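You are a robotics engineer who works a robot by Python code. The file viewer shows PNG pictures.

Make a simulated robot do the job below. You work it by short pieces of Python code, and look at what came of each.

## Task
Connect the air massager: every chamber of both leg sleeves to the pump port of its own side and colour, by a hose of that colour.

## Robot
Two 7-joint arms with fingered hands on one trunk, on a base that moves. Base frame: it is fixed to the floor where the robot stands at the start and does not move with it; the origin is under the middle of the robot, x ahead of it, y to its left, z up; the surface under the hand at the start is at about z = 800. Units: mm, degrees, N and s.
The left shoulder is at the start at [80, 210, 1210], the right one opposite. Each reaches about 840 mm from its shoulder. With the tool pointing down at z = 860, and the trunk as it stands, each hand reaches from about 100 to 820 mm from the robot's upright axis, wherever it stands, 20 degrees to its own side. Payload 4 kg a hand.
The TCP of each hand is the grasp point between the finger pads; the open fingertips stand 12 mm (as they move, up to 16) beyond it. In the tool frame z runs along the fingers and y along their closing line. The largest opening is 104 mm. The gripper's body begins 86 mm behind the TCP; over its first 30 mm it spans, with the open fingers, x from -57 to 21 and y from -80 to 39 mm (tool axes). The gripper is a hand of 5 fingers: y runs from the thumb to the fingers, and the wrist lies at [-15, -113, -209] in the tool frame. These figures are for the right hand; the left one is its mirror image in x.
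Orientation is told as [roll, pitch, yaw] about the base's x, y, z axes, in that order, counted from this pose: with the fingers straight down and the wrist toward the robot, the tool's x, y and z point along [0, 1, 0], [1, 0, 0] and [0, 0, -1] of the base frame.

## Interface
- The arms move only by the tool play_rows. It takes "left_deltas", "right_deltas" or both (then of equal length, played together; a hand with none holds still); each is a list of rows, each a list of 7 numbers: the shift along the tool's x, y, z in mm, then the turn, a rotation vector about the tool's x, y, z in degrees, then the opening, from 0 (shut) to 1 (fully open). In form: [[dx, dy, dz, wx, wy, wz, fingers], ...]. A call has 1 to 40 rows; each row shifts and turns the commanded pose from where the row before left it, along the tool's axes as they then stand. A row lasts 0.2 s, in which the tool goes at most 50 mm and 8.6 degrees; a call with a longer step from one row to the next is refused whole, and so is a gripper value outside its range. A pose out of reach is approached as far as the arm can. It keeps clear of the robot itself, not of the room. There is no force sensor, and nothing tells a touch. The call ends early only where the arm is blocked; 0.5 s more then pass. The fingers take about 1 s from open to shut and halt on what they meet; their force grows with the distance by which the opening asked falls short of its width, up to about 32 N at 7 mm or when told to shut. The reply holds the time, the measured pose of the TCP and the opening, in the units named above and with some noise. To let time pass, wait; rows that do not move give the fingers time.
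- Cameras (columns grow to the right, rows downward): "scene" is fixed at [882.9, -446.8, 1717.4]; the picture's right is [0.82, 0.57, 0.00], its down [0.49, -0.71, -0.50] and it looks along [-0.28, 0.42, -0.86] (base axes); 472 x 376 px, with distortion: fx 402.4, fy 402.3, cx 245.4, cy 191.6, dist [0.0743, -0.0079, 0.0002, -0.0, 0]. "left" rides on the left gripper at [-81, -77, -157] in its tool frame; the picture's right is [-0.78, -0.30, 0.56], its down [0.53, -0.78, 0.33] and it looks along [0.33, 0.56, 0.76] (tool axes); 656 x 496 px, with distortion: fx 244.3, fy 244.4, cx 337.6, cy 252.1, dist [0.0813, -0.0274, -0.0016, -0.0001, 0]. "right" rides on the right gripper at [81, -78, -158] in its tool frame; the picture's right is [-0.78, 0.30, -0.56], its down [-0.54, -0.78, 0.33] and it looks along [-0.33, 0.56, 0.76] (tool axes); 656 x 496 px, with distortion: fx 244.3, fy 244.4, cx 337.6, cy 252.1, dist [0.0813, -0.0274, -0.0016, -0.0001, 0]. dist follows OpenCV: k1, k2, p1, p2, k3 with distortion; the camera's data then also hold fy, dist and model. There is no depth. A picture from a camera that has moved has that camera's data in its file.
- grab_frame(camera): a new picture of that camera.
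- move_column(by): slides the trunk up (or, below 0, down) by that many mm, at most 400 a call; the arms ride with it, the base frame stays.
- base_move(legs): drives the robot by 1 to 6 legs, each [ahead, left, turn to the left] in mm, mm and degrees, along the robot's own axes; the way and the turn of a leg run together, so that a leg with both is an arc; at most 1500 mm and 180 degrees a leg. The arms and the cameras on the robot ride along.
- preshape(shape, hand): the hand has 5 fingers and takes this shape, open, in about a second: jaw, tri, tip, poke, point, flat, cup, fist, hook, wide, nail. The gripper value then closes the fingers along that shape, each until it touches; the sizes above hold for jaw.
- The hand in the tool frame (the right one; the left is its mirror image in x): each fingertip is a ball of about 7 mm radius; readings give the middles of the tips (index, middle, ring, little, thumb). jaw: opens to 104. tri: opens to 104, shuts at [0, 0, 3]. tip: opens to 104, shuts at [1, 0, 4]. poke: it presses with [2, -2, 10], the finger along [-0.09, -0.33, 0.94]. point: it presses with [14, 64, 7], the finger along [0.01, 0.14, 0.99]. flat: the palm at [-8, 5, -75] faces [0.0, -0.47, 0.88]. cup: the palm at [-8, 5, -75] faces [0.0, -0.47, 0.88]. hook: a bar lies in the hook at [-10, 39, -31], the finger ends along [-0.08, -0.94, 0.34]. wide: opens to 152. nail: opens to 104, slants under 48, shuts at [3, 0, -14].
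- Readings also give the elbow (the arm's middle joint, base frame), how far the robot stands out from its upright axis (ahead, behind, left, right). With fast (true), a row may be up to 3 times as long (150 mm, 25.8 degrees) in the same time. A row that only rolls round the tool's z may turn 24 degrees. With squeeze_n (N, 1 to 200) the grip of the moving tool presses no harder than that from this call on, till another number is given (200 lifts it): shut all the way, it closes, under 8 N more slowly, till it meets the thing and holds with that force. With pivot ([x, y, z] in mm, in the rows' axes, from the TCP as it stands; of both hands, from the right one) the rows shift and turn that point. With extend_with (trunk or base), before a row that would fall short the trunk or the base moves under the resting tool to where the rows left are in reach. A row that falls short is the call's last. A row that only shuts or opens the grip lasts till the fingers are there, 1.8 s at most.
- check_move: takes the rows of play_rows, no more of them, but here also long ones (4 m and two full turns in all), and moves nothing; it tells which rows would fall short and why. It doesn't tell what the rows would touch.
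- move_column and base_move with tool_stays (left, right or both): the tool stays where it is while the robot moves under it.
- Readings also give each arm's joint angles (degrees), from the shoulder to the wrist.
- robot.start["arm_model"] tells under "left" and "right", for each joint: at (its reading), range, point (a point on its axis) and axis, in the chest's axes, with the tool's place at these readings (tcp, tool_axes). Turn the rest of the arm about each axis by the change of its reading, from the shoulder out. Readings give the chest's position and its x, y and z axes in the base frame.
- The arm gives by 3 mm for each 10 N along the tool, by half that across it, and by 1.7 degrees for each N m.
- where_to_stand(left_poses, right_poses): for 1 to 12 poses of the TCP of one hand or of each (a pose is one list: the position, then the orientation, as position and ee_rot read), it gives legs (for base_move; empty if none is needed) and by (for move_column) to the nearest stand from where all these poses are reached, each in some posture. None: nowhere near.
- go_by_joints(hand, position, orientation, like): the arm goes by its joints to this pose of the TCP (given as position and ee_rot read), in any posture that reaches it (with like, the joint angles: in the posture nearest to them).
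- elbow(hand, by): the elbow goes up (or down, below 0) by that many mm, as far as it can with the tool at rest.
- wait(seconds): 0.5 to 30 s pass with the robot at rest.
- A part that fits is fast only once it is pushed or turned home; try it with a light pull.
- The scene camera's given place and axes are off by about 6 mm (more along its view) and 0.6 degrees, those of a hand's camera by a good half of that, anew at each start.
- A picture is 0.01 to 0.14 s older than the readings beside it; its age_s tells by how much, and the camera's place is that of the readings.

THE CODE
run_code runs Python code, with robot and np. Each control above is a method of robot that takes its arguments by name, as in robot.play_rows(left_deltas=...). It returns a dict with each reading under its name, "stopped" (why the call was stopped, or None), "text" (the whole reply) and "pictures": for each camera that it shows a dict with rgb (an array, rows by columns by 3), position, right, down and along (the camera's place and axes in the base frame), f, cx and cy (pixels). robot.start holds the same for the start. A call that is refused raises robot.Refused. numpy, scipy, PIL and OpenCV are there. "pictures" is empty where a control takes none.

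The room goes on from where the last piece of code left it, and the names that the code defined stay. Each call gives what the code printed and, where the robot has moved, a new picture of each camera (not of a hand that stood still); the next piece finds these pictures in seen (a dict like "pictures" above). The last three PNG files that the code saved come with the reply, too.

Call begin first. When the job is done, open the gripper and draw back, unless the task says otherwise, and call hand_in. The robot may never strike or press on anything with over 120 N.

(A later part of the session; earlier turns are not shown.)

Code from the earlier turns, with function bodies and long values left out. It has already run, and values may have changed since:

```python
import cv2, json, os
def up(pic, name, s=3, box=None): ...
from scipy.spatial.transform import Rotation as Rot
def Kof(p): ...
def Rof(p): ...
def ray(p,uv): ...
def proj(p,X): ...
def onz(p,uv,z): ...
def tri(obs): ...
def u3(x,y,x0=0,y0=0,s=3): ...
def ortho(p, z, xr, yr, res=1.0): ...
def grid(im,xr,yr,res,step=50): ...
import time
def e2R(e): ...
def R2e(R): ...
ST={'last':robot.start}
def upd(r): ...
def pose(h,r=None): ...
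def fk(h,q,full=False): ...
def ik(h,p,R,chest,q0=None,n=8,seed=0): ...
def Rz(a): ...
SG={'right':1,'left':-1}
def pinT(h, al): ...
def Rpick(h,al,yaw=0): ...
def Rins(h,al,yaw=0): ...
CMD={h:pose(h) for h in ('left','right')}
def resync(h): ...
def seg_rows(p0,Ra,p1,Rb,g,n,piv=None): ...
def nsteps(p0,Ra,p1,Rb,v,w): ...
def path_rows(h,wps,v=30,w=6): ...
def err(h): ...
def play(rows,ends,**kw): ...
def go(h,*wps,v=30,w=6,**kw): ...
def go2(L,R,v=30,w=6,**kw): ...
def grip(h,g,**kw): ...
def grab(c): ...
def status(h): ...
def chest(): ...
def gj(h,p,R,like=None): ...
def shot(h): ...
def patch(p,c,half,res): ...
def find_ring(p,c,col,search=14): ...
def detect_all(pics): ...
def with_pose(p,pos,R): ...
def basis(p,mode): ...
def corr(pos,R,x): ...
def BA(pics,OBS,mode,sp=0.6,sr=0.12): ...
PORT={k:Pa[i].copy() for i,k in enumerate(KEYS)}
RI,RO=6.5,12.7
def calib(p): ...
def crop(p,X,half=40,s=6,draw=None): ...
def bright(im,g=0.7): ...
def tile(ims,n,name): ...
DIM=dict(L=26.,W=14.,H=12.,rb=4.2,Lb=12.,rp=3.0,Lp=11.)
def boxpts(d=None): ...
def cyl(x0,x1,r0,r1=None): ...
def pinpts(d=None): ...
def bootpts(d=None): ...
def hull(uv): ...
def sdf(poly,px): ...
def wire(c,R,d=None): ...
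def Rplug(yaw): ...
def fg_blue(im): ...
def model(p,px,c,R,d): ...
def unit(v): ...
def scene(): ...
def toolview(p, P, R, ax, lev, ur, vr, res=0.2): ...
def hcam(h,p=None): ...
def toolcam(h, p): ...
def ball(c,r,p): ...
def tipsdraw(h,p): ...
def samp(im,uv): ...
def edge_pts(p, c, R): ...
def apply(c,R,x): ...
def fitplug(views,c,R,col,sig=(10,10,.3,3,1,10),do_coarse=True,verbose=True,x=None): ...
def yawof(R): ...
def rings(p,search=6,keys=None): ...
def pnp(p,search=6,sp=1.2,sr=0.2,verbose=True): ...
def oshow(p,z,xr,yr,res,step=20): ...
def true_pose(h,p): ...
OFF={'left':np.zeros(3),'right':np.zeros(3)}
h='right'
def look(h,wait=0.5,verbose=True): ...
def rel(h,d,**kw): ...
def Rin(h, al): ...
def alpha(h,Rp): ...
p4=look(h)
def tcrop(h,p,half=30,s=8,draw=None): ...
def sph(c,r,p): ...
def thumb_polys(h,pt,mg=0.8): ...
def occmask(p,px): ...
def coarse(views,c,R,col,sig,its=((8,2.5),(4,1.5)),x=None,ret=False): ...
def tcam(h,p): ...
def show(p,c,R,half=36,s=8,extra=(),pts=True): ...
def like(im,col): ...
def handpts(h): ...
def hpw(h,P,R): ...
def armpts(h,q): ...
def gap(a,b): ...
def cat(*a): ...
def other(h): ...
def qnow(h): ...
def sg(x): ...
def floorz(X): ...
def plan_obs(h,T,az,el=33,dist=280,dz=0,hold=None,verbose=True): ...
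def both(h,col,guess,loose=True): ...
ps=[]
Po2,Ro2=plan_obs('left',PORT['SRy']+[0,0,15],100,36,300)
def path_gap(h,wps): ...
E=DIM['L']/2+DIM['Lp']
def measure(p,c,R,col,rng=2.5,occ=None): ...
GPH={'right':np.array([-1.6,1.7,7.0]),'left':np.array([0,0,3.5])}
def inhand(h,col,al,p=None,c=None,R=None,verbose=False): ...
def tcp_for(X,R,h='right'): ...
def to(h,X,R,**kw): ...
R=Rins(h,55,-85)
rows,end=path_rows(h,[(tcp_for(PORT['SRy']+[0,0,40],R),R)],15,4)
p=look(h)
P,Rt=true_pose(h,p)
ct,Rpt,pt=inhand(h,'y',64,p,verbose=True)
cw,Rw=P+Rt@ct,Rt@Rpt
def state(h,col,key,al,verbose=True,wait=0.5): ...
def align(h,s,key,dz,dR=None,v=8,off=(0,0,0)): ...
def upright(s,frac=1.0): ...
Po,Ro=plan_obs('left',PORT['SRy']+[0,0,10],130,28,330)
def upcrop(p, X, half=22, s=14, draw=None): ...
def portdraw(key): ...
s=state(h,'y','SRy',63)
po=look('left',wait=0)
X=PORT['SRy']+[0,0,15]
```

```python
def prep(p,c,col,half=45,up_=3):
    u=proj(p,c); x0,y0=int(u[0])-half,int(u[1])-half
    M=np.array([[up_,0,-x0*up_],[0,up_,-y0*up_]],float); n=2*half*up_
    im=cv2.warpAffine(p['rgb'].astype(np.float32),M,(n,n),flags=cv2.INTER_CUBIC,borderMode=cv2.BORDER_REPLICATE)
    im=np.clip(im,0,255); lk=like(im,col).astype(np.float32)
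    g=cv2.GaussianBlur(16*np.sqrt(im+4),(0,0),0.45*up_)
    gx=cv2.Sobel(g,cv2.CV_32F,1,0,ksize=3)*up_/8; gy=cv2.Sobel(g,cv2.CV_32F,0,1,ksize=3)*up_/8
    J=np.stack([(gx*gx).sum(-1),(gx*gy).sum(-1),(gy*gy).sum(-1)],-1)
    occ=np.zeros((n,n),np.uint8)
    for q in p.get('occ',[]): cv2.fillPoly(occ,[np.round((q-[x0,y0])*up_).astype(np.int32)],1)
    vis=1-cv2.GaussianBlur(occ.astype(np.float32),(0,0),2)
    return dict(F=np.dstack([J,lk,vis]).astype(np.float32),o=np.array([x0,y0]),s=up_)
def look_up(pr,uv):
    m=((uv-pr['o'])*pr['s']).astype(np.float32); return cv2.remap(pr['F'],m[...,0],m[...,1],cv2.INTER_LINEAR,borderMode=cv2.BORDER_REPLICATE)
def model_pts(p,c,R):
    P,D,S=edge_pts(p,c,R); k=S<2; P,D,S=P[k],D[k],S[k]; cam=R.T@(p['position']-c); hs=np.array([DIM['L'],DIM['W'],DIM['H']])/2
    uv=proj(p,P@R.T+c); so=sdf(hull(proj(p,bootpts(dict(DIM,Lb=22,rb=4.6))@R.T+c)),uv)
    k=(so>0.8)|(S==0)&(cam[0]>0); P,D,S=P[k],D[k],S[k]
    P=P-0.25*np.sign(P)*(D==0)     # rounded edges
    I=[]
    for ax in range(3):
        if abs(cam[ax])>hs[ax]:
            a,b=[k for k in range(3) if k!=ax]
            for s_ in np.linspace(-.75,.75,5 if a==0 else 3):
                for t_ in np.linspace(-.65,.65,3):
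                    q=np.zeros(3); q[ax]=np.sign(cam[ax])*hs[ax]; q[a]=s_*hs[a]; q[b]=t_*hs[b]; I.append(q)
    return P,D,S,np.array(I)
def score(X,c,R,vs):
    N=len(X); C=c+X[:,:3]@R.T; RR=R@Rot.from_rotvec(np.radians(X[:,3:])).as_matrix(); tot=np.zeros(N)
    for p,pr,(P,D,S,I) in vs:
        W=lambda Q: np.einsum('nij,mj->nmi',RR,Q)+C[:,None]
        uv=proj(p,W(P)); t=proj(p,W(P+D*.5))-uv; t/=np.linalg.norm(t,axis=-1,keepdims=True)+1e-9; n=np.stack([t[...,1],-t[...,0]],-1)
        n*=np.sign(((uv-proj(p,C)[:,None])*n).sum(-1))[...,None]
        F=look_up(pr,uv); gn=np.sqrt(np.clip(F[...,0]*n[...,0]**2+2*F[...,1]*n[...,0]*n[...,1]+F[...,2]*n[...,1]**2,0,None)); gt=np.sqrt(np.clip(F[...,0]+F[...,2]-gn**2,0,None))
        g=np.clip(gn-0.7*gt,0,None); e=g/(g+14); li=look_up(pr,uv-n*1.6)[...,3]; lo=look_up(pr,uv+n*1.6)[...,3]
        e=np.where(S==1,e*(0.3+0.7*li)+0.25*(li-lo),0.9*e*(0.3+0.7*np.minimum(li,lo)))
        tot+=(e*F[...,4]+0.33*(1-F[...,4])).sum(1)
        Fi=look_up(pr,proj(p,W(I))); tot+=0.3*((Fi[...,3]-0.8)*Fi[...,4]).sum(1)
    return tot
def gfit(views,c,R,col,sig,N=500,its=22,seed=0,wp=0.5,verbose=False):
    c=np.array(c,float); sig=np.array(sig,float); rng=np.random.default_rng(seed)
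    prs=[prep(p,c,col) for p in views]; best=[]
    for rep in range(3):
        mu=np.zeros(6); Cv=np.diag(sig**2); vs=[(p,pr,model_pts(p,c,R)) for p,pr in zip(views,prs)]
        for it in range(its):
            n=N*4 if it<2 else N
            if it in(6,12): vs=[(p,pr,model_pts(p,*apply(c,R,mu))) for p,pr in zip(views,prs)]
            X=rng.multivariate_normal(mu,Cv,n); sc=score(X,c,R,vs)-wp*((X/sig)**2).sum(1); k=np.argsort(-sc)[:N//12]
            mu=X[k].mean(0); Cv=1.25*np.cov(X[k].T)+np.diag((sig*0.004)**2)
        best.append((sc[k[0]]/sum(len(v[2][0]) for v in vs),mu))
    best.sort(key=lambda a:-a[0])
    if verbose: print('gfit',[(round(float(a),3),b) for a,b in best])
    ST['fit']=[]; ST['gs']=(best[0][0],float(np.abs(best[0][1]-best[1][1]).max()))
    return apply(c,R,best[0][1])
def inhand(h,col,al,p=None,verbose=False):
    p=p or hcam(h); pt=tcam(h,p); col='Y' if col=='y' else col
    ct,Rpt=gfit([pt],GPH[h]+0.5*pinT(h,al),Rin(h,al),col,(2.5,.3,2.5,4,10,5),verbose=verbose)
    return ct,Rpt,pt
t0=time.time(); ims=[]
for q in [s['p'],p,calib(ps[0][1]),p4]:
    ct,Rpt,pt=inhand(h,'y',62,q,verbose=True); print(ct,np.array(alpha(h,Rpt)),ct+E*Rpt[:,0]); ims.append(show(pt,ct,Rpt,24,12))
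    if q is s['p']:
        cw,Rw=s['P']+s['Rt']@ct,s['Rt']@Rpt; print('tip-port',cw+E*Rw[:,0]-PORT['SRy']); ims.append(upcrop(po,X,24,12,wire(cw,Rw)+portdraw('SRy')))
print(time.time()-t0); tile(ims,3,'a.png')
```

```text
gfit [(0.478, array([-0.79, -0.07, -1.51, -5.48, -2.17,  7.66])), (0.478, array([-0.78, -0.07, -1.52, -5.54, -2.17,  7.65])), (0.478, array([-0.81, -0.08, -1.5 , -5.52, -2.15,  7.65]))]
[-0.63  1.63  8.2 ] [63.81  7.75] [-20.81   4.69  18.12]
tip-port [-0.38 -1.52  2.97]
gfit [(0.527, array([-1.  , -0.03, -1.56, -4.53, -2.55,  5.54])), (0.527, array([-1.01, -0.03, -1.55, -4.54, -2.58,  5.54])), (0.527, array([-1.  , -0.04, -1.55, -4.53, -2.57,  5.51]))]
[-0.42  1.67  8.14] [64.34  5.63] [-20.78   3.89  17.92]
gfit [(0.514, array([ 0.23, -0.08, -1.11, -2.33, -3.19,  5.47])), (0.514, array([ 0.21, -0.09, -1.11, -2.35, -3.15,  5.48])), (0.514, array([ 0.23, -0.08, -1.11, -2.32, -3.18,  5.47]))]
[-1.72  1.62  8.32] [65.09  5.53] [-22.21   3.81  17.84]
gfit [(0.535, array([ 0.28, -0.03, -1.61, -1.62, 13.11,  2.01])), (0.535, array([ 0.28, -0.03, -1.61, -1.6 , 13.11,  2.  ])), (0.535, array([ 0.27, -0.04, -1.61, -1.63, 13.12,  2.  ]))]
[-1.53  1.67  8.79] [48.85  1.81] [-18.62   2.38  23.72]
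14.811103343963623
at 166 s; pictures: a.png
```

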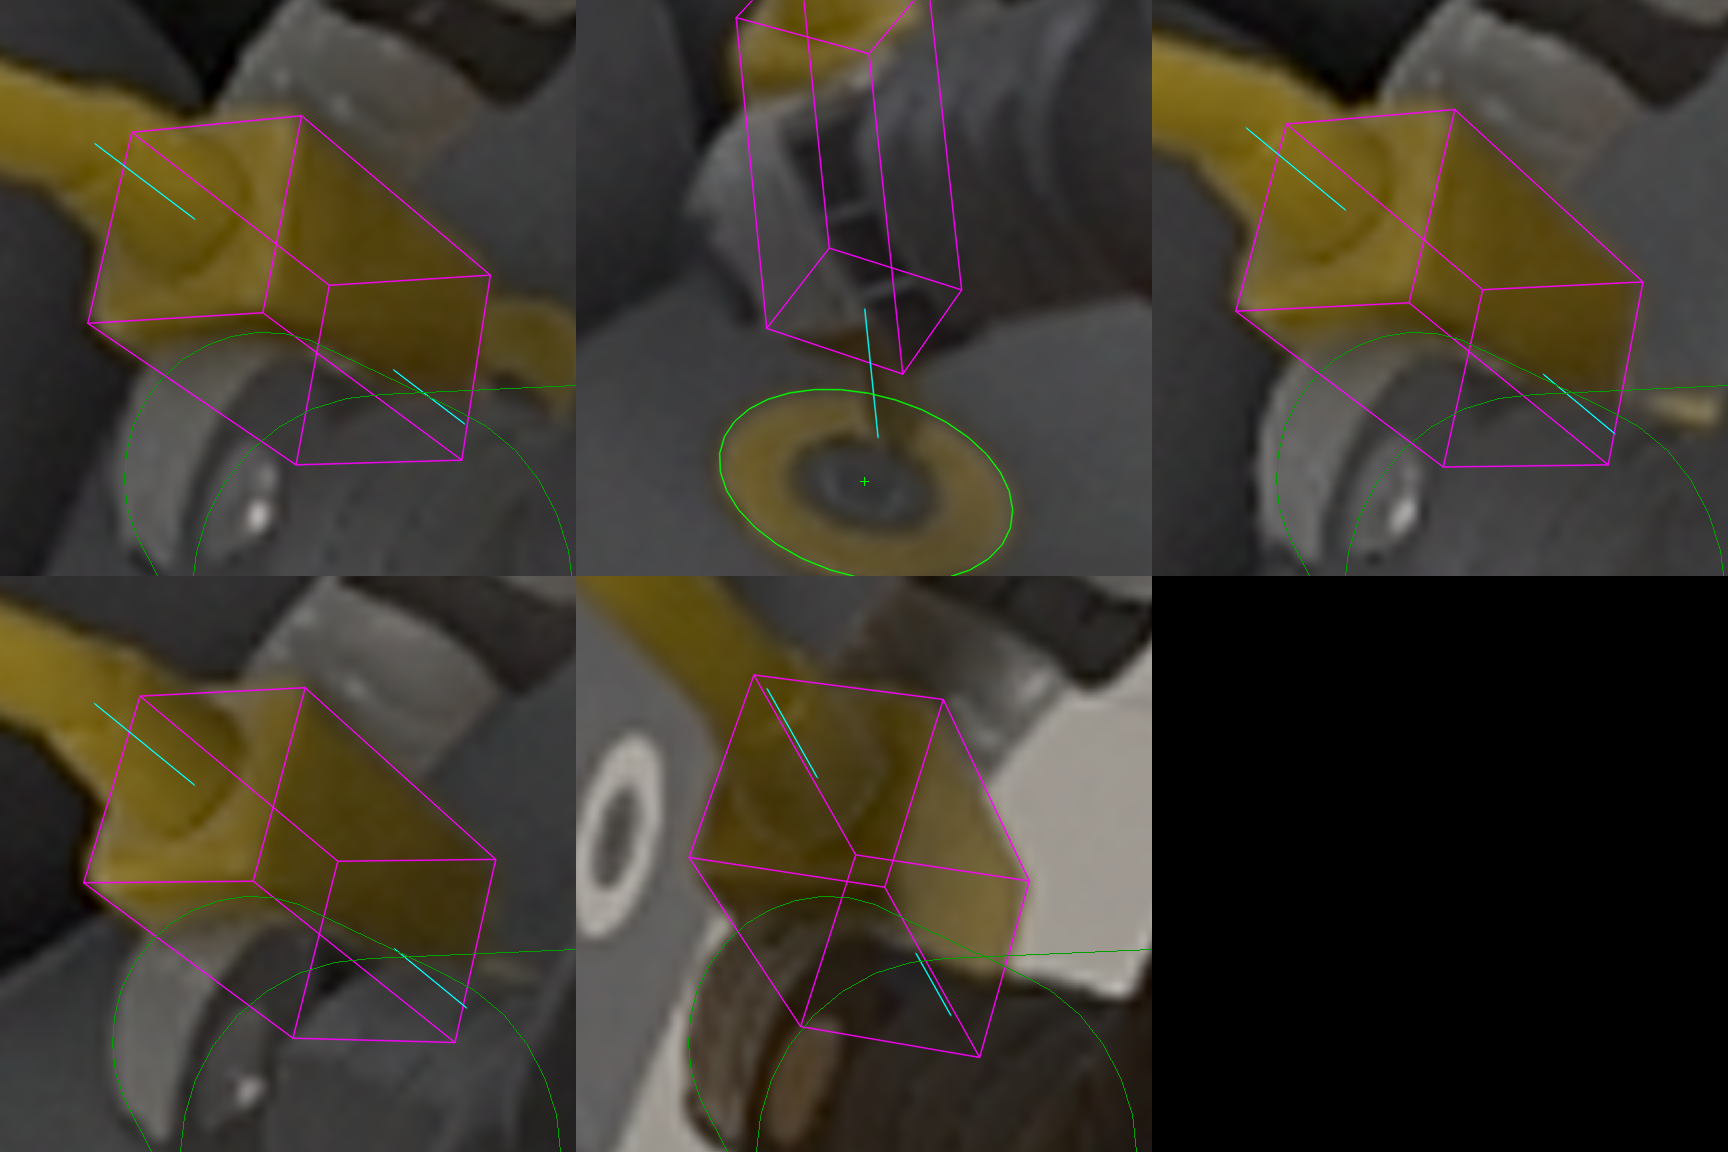

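```python
def both(h,col,key,al,wait=0.5,verbose=False):
    s=state(h,col,key,al,wait=wait,verbose=verbose); po=look(other(h),wait=0,verbose=verbose); X=PORT[key]+[0,0,12]
    s['po']=po; s['imgs']=[cv2.resize(s['img'],(480,480)),upcrop(po,X,24,10),upcrop(po,X,24,10,wire(s['cw'],s['Rw'])+portdraw(key))]
    return s
rel(h,[0.7,1.6,0],v=2); s1=both(h,'y','SRy',63)
rel(h,[-0.5*s1['d'][0],-0.5*s1['d'][1],-7],v=2); s2=both(h,'y','SRy',63); status(h)
tile(s1['imgs']+s2['imgs'],3,'a.png')
```

```text
in hand [-0.99  1.62  8.17] [64.42  9.27] n [] | tip-port [ 0.65 -0.23  3.03] axis [-0.08 -0.13 -0.99] | err [ 0.05 -0.32 -0.41] [-0.26  0.31  0.02]
in hand [-0.37  1.66  7.87] [59.81  2.8 ] n [] | tip-port [ 1.87 -1.01 -1.96] axis [-0.   -0.01 -1.  ] | err [-0.52 -3.03  1.29] [-0.44  0.09 -0.09]
right [ 717.9 -217.1  851.5] [ 59.4   2.  -85. ] w 7.7 q [-58.6  56.5 111.   82.4 -40.2  -3.7  55. ] el [ 303.5   56.5 1048.9] err [-0.52 -3.03  1.29] [-0.44  0.09 -0.09]
at 169 s; pictures: scene, right, a.png
```

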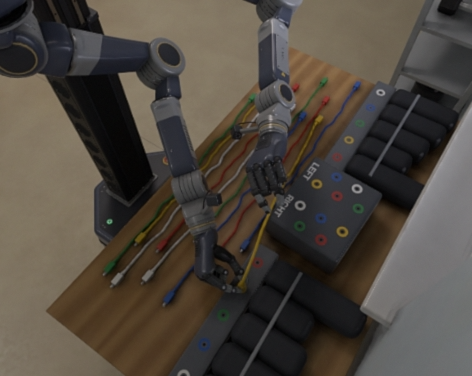

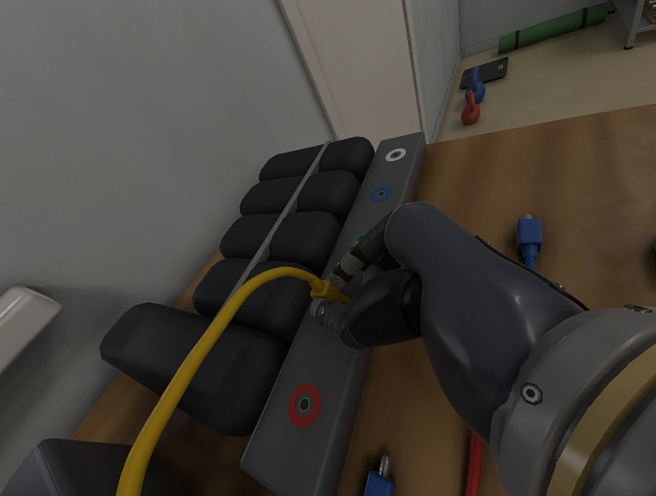

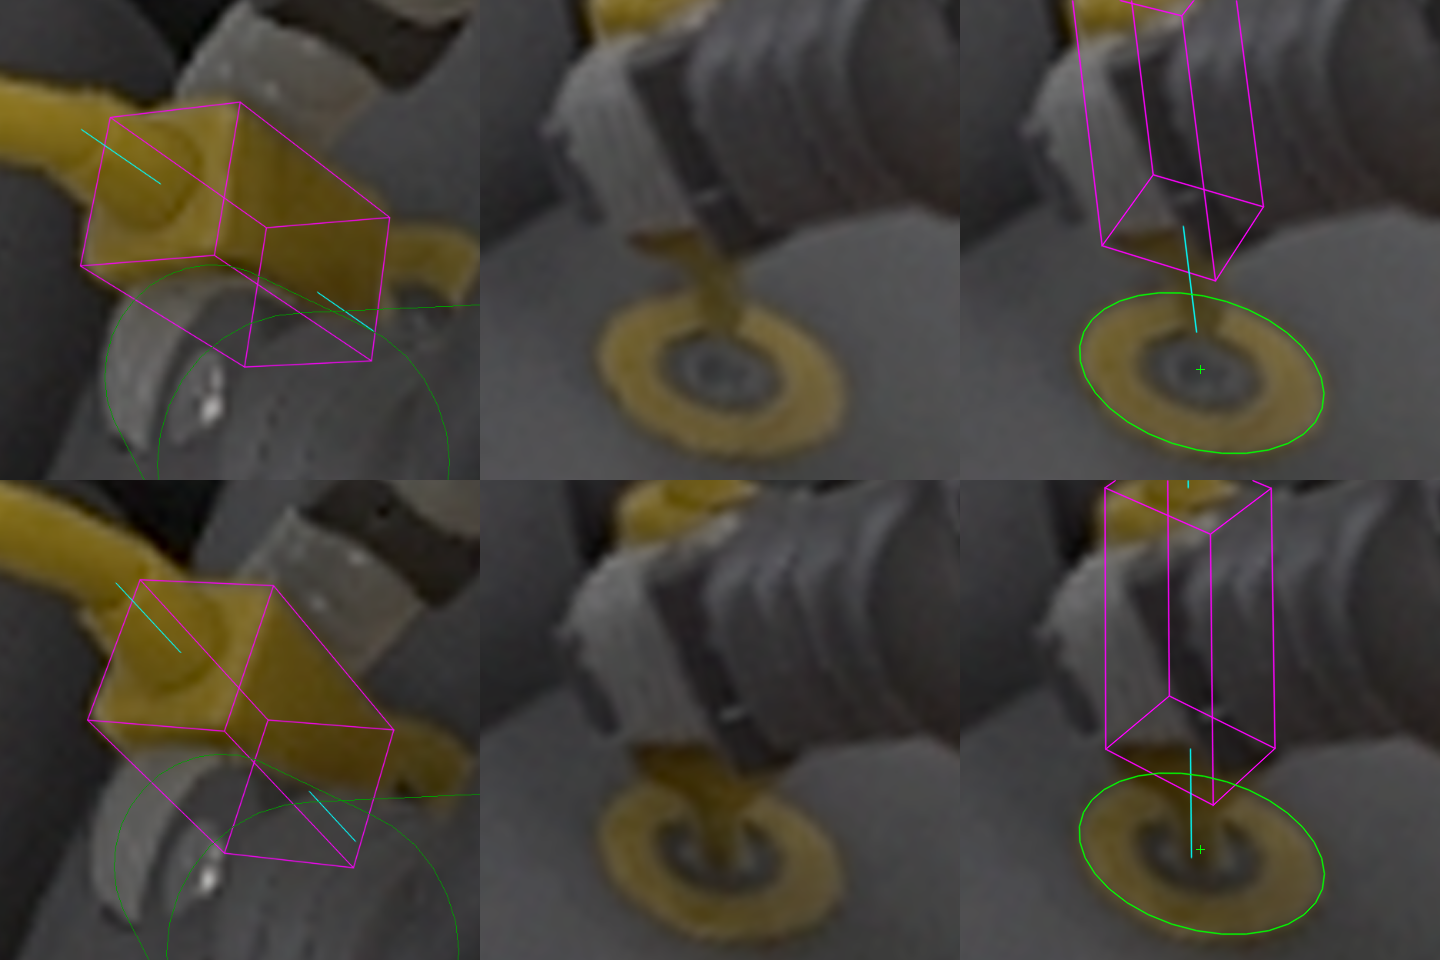

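```python
rel(h,[-0.5,-2,-6],v=2); s1=both(h,'y','SRy',60)
rel(h,[0,0,-4],v=2); s2=both(h,'y','SRy',60); status(h)
tile(s1['imgs']+s2['imgs'],3,'a.png')
```

```text
in hand [2.43 1.84 3.52] [58.5  -5.55] n [] | tip-port [-0.73  0.04  0.33] axis [ 0.01  0.13 -0.99] | err [ 0.18 -2.53  3.79] [-0.6  -0.43 -0.11]
in hand [1.52 1.81 4.06] [60.96 -3.95] n [] | tip-port [-1.25  0.97 -1.26] axis [-0.03  0.1  -0.99] | err [ 0.28 -2.23  8.09] [-0.68 -0.63 -0.12]
right [ 718.2 -218.3  848.3] [ 60.1   1.7 -85. ] w 8.4 q [-58.5  55.5 110.9  81.4 -39.5  -2.6  55.5] el [ 299.7   55.5 1045.7] err [ 0.28 -2.23  8.09] [-0.68 -0.63 -0.12]
at 172 s; pictures: scene, right, a.png
```

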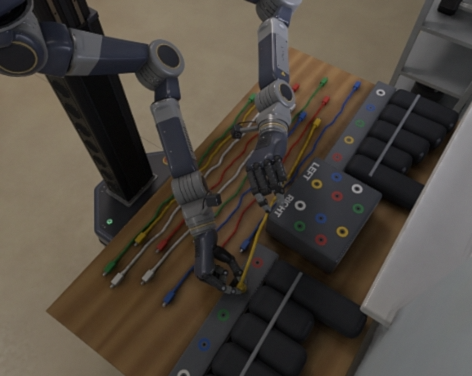

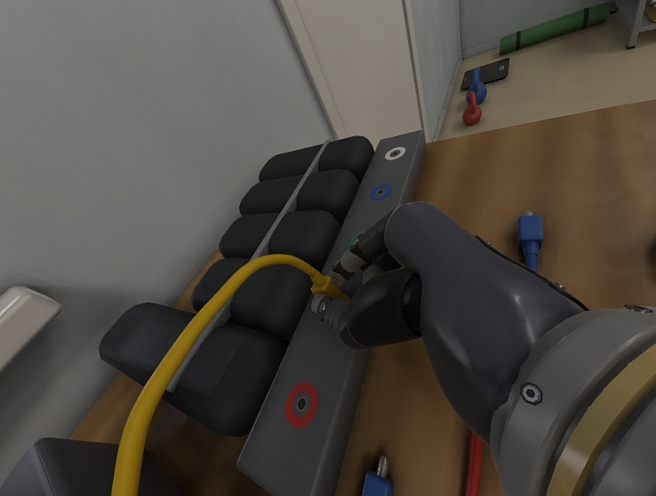

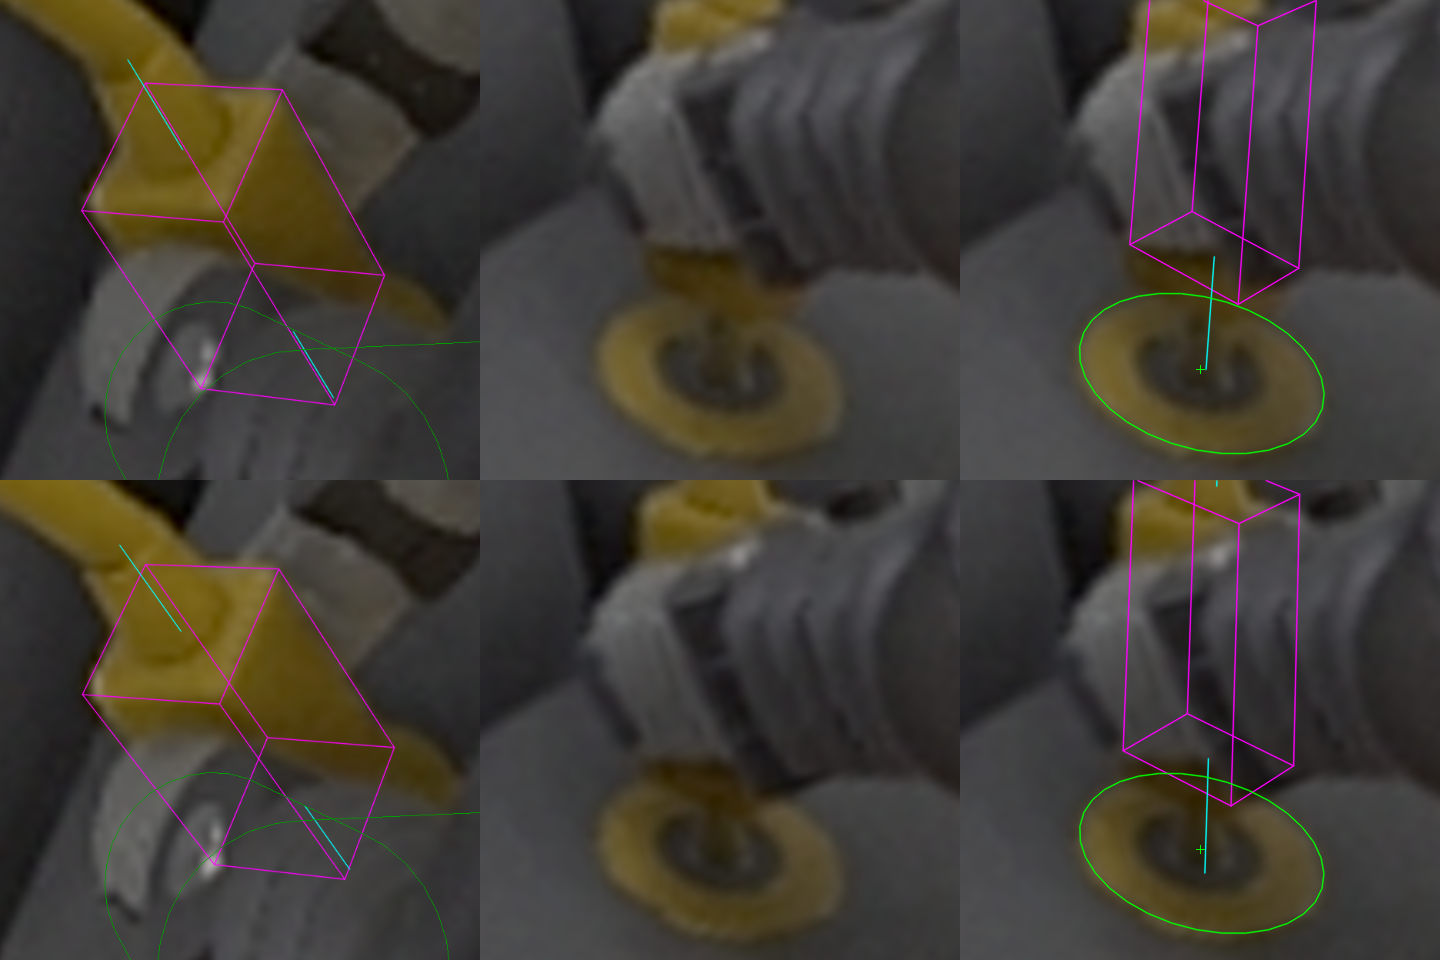

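```python
rel(h,[0,1,7],v=3); s1=both(h,'y','SRy',60); status(h); print(ST['last']['right_fingertips'])
print('centre-port',s1['cw']-PORT['SRy'])
tile(s1['imgs'],3,'a.png')
up(bright(s1['po']['rgb']),'b.png',6,(470,160,630,350))
```

```text
in hand [-2.06  1.73  5.56] [61.41  6.64] n [] | tip-port [-1.45  0.75 -3.97] axis [-0.03 -0.08 -1.  ] | err [-0.22  1.67  3.19] [-0.05  0.12  0.21]
right [ 717.7 -213.4  850.4] [ 59.4   2.4 -84.7] w 8.7 q [-58.8  56.1 110.8  82.2 -39.6  -4.   55.1] el [ 297.9   59.6 1049.4] err [-0.22  1.67  3.19] [-0.05  0.12  0.21]
[[1.3, 12.3, 3.9], [-8.3, -1.9, -58.9], [-24.6, -3.6, -65.9], [-36.7, -6.3, -71.0], [-2.1, -8.6, 3.0]]
centre-port [-0.84  2.47 18.65]
at 174 s; pictures: scene, right, a.png, b.png
```

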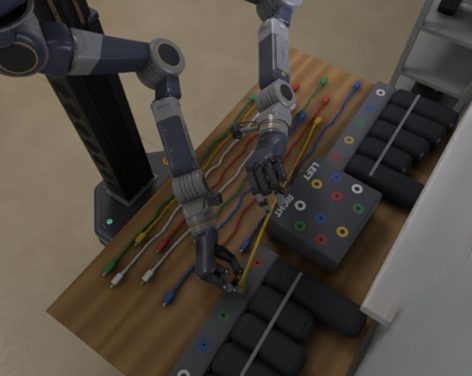

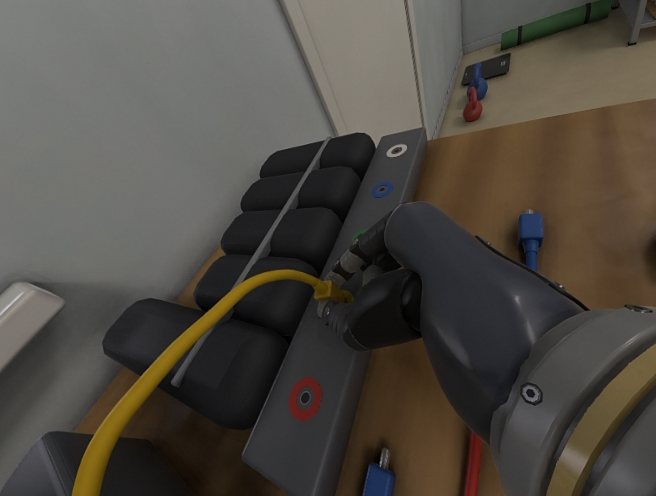

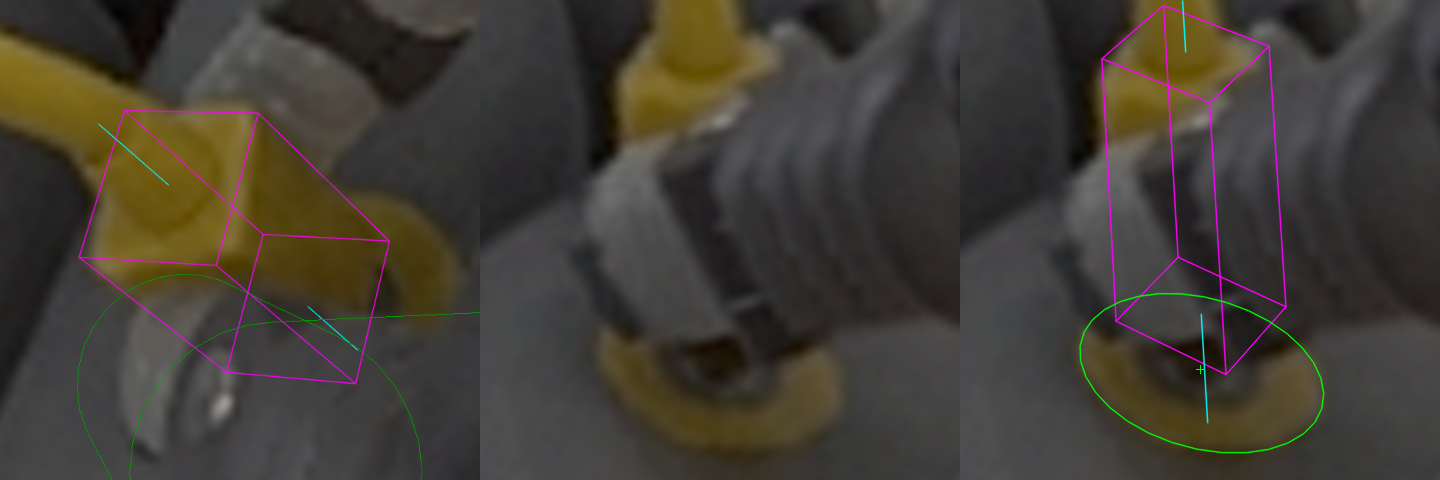

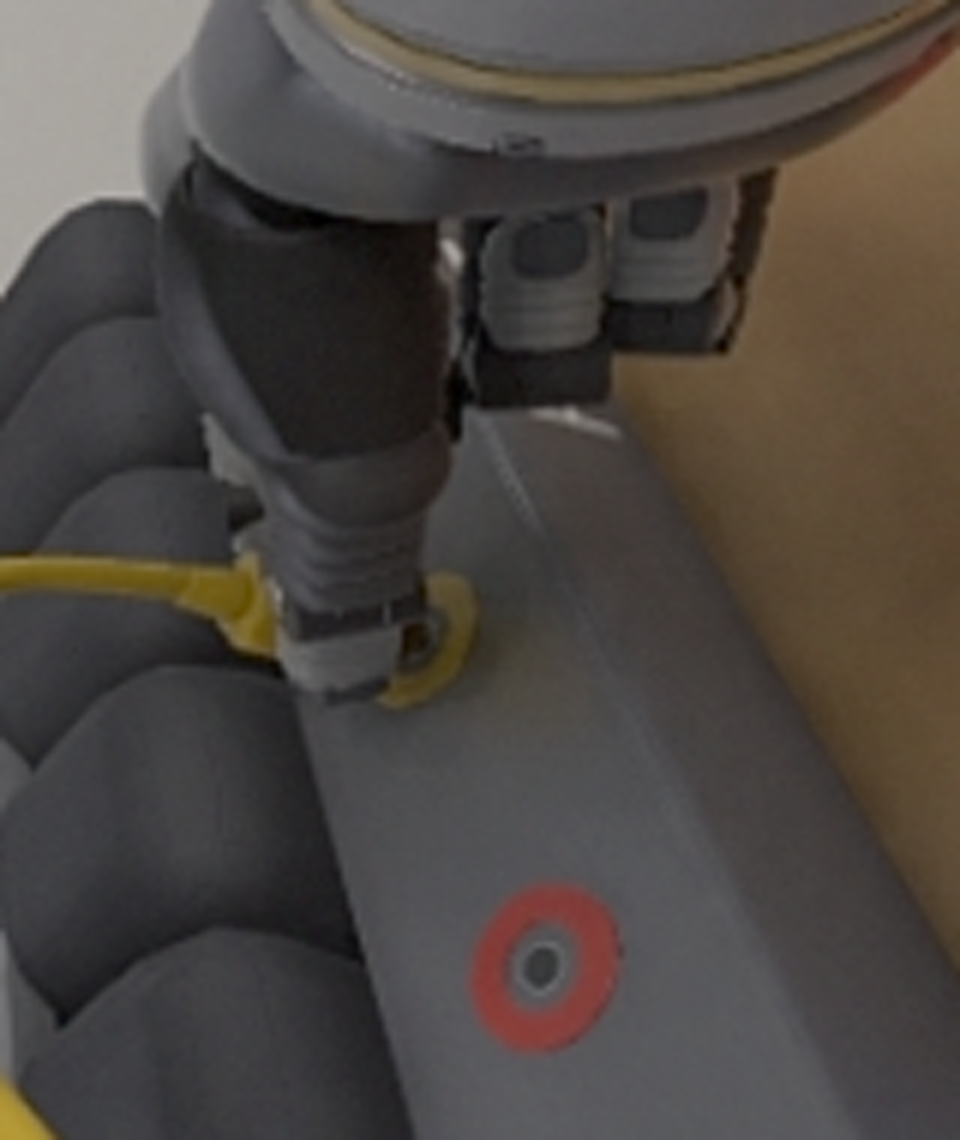

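```python
def thumb_pts(h,st):
    f=np.array(st[h+'_fingertips'][4]); o=GPH[h]-np.array([0,0,3.5]); d=np.clip(f-np.array([0,-11.7,3.]),-4,4)*np.array([0.3,1,1])
    return [(np.array([0,-12.,3.])+o+d,7.6),(np.array([0,-22.,-16.])+o+d*.7,9.5),(np.array([3.*SG[h],-31,-50.])+o,11)]
def index_pts(h,st):
    o=GPH[h]-np.array([0,0,3.5])
    return [(np.array([0,12.,4.])+o,7.2),(np.array([1.*SG[h],22.,-9.])+o,8.5),(np.array([4.*SG[h],31,-35.])+o,10)]
def polys(p,pts,P,R,mg=0.6):
    return [hull(np.r_[sph(P+R@a,ra+mg,p),sph(P+R@b,rb+mg,p)]) for (a,ra),(b,rb) in zip(pts[:-1],pts[1:])]
def thumb_polys(h,pt,mg=0.6): return polys(pt,thumb_pts(h,pt['st']),np.zeros(3),np.eye(3),mg)
def occ_for(h,p,P,Rt,st):
    cam=Rt.T@(p['position']-P); p['occ']=polys(p,thumb_pts(h,st) if cam[1]<0 else index_pts(h,st),P,Rt); return p
def gfit(views,c,R,col,sig,N=400,its=20,seed=0,wp=0.5,verbose=False,pen=None,reps=2):
    c=np.array(c,float); sig=np.array(sig,float); rng=np.random.default_rng(seed); col='Y' if (col=='y' and 'occ' in views[0]) else col
    prs=[prep(p,c,col) for p in views]; best=[]
    for rep in range(reps):
        mu=np.zeros(6); Cv=np.diag(sig**2); vs=[(p,pr,model_pts(p,c,R)) for p,pr in zip(views,prs)]
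        for it in range(its):
            n=N*5 if it<2 else N
            if it in(6,12): vs=[(p,pr,model_pts(p,*apply(c,R,mu))) for p,pr in zip(views,prs)]
            X=rng.multivariate_normal(mu,Cv,n); sc=score(X,c,R,vs)-wp*((X/sig)**2).sum(1)
            if pen is not None: sc-=pen(c+X[:,:3]@R.T,R@Rot.from_rotvec(np.radians(X[:,3:])).as_matrix())
            k=np.argsort(-sc)[:N//12]; mu=X[k].mean(0); Cv=1.25*np.cov(X[k].T)+np.diag((sig*0.004)**2)
        best.append((sc[k[0]]/sum(len(v[2][0]) for v in vs),mu))
    best.sort(key=lambda a:-a[0])
    if verbose: print('gfit',[(round(float(a),3),b) for a,b in best])
    ST['fit']=[]; ST['gs']=(round(float(best[0][0]),2),round(float(np.abs(best[0][1]-best[-1][1]).max()),1))
    return apply(c,R,best[0][1])
def holepen(key,sd=0.35):
    def pen(C,RR):
        a=RR[:,:,0]; t=(PORT[key][2]-1.5-C[:,2])/a[:,2]; q=C+a*t[:,None]-PORT[key]; return 0.5*(q[:,0]**2+q[:,1]**2)/sd**2
    return pen
def inhole(h,col,key,s,two=True):
    p=occ_for(h,s['p'],s['P'],s['Rt'],s['p']['st']); views=[p]
    if two and 'po' in s: views.append(occ_for(h,s['po'],s['P'],s['Rt'],s['p']['st']))
    y=s['Rt'][:,1].copy(); y[2]=0; y=unit(y); a=np.array([0,0,-1.]); R0_=np.stack([a,y,np.cross(a,y)],1)
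    c0=PORT[key]+[0,0,np.clip(s['cw'][2]-PORT[key][2],12.5,22)]
    c,R=gfit(views,c0,R0_,col,(3,1.5,1.5,5,5,5),pen=holepen(key))
    print('in hole: gap %.1f'%(c[2]-PORT[key][2]-12.5),'centre',(c-PORT[key])[:2],'axis',R[:,0],'in hand',s['Rt'].T@(c-s['P']),ST['gs'])
    X=PORT[key]+[0,0,14]; s['hc'],s['hR']=c,R; s['gap']=c[2]-PORT[key][2]-12.5
    s['himgs']=[show(p,c,R,24,10)]+([upcrop(s['po'],X,24,10),upcrop(s['po'],X,24,10,wire(c,R)+portdraw(key))] if 'po' in s else [])
    return s
inhole(h,'y','SRy',s1,False); inhole(h,'y','SRy',s1); inhole(h,'y','SRy',s2,False); inhole(h,'y','SRy',s2)
tile(s1['himgs']+s2['himgs'],3,'a.png')
```

```text
in hole: gap 4.9 centre [0.34 1.54] axis [-0.02 -0.08 -1.  ] in hand [-2.53  2.81  7.11] (0.46, 0.0)
in hole: gap 5.5 centre [0.21 1.7 ] axis [-0.01 -0.09 -1.  ] in hand [-2.14  2.62  6.74] (0.41, 0.0)
in hole: gap 10.6 centre [-1.   -1.31] axis [ 0.04  0.05 -1.  ] in hand [2.86 1.78 2.91] (0.5, 0.0)
in hole: gap 7.4 centre [ 0.46 -1.98] axis [-0.02  0.09 -1.  ] in hand [0.88 2.66 5.67] (0.4, 0.0)
at 174 s; pictures: a.png
```

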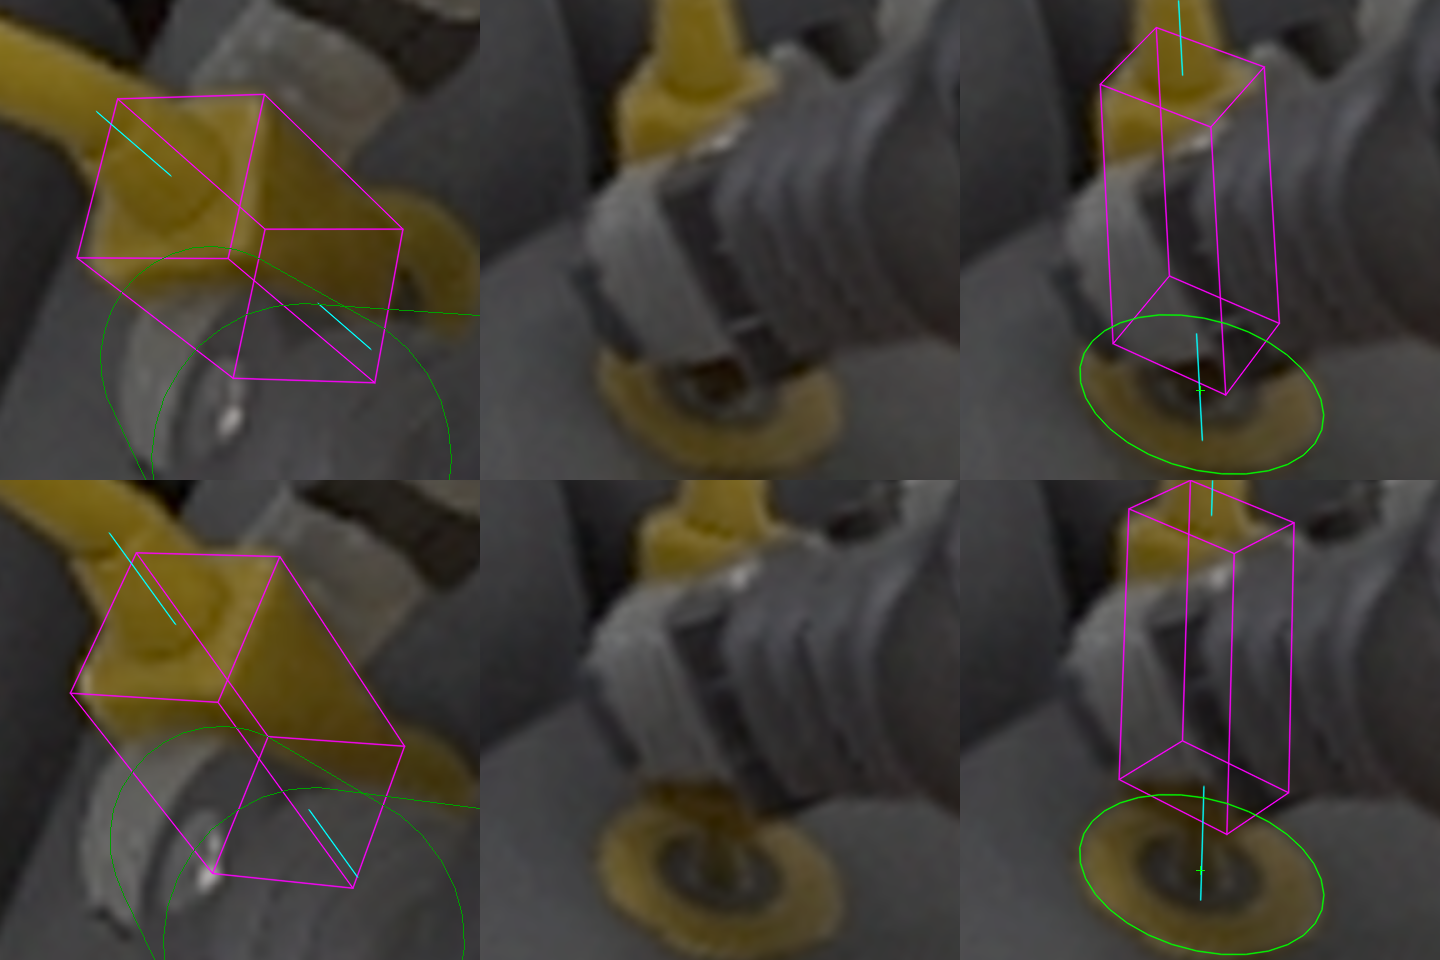

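```python
def thumb_pts(h,st):
    o=GPH[h]-np.array([0,0,3.5])
    return [(np.array([0,-12.6,3.])+o,7.4),(np.array([0,-22.5,-16.])+o,9.3),(np.array([3.*SG[h],-31,-50.])+o,11)]
def step(h,col,key,d,al=60,v=1.5):
    rel(h,d,v=v); upd(robot.wait(seconds=0.5)); p=look(h,wait=0,verbose=False); P,Rt=true_pose(h,p)
    s=dict(p=p,P=P,Rt=Rt,cw=P+Rt@GPH[h],po=look(other(h),wait=0,verbose=False)); inhole(h,col,key,s)
    f=ST['last'][h+'_fingertips']; print('   pinch-port',s['cw']-PORT[key],'err',*err(h),f[0],f[4]); return s
ims=[]
for d in ([0,-1,-2],[0,0,-2.5],[0,0,-2.5]):
    s=step(h,'y','SRy',d); ims+=s['himgs']
tile(ims,3,'a.png')
```

```text
in hole: gap 5.3 centre [0.6  1.45] axis [-0.03 -0.08 -1.  ] in hand [-1.71  2.72  6.65] (0.41, 0.0)
   pinch-port [ 0.86  2.5  17.76] err [0.98 1.77 4.09] [-0.23 -0.09  0.2 ] [1.3, 12.3, 3.9] [-1.6, -9.9, 2.5]
in hole: gap 4.2 centre [0.8 1.1] axis [-0.04 -0.06 -1.  ] in hand [-1.43  2.53  7.24] (0.4, 0.0)
   pinch-port [ 0.43  1.9  16.71] err [-1.12  0.77  4.89] [-0.4  -0.41  0.09] [1.3, 12.3, 3.9] [0.9, -9.9, 2.8]
in hole: gap 1.4 centre [0.25 0.6 ] axis [-0.01 -0.04 -1.  ] in hand [-1.06  2.33  6.98] (0.38, 0.0)
   pinch-port [-0.05  1.22 13.45] err [-0.12  1.87  4.69] [-0.31 -0.3   0.09] [1.3, 12.3, 3.9] [0.9, -9.9, 2.8]
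at 177 s; pictures: scene, right, a.png
```

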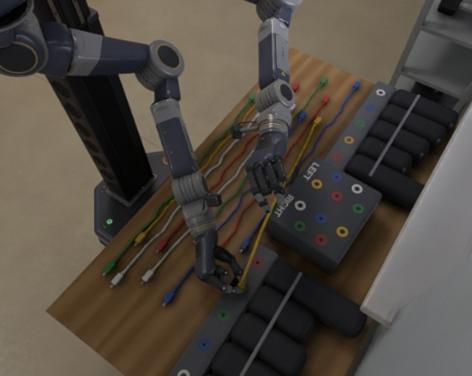

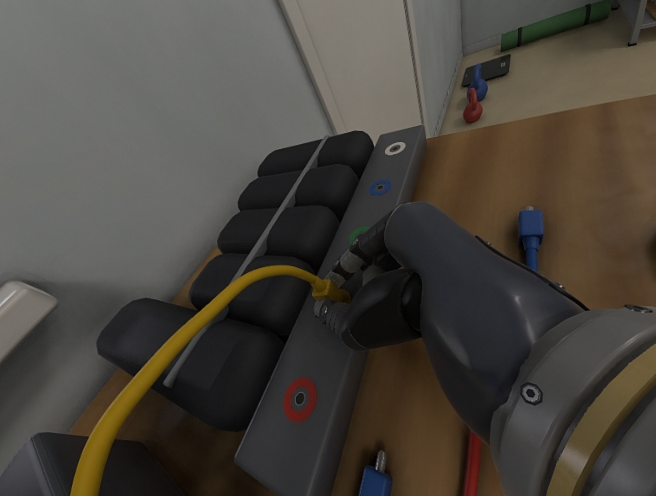

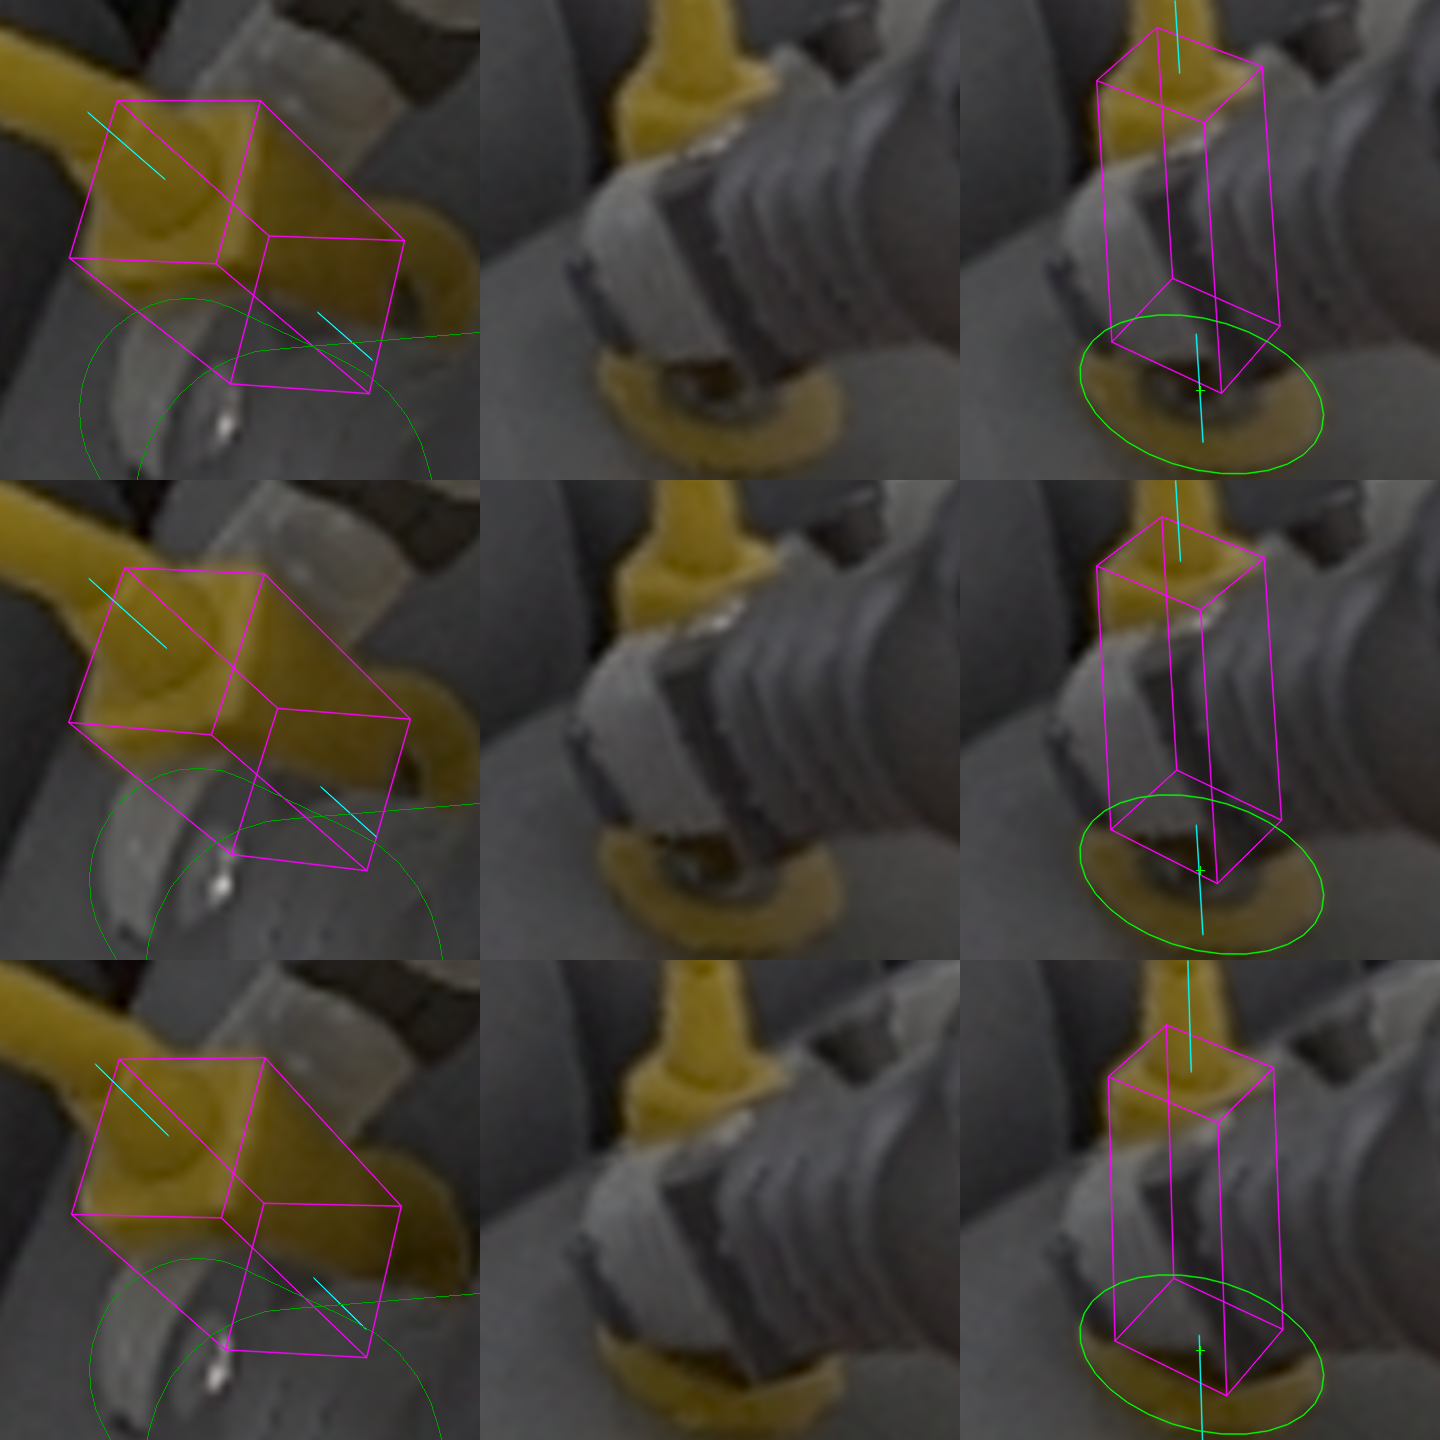

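```python
ims=[]
for d in ([0,0,-3],[0,-1,8],[0,0,3]):
    s=step(h,'y','SRy',d); ims+=s['himgs']
tile(ims,3,'a.png')
```

```text
in hole: gap 0.9 centre [0.06 0.43] axis [-0.   -0.04 -1.  ] in hand [-0.55  2.24  6.48] (0.39, 0.0)
   pinch-port [-0.07  1.   12.3 ] err [-0.32  1.07  6.79] [-0.4  -0.41 -0.01] [1.3, 12.3, 3.9] [0.9, -9.9, 2.8]
in hole: gap 1.0 centre [0.1  0.48] axis [-0.01 -0.03 -1.  ] in hand [-1.83  2.1   6.82] (0.39, 0.0)
   pinch-port [ 0.34  0.9  13.61] err [-0.72  1.37 -0.51] [-0.05  0.22  0.11] [1.7, 11.8, 3.8] [-0.2, -10.0, 1.8]
in hole: gap 5.2 centre [-1.33  1.35] axis [ 0.07 -0.08 -0.99] in hand [-1.42  1.71  4.93] (0.37, 1.8)
   pinch-port [ 0.35  1.56 16.5 ] err [-0.52  0.67 -1.01] [-0.05  0.22  0.11] [1.7, 11.8, 3.8] [-1.3, -9.6, 1.8]
at 182 s; pictures: scene, a.png
```

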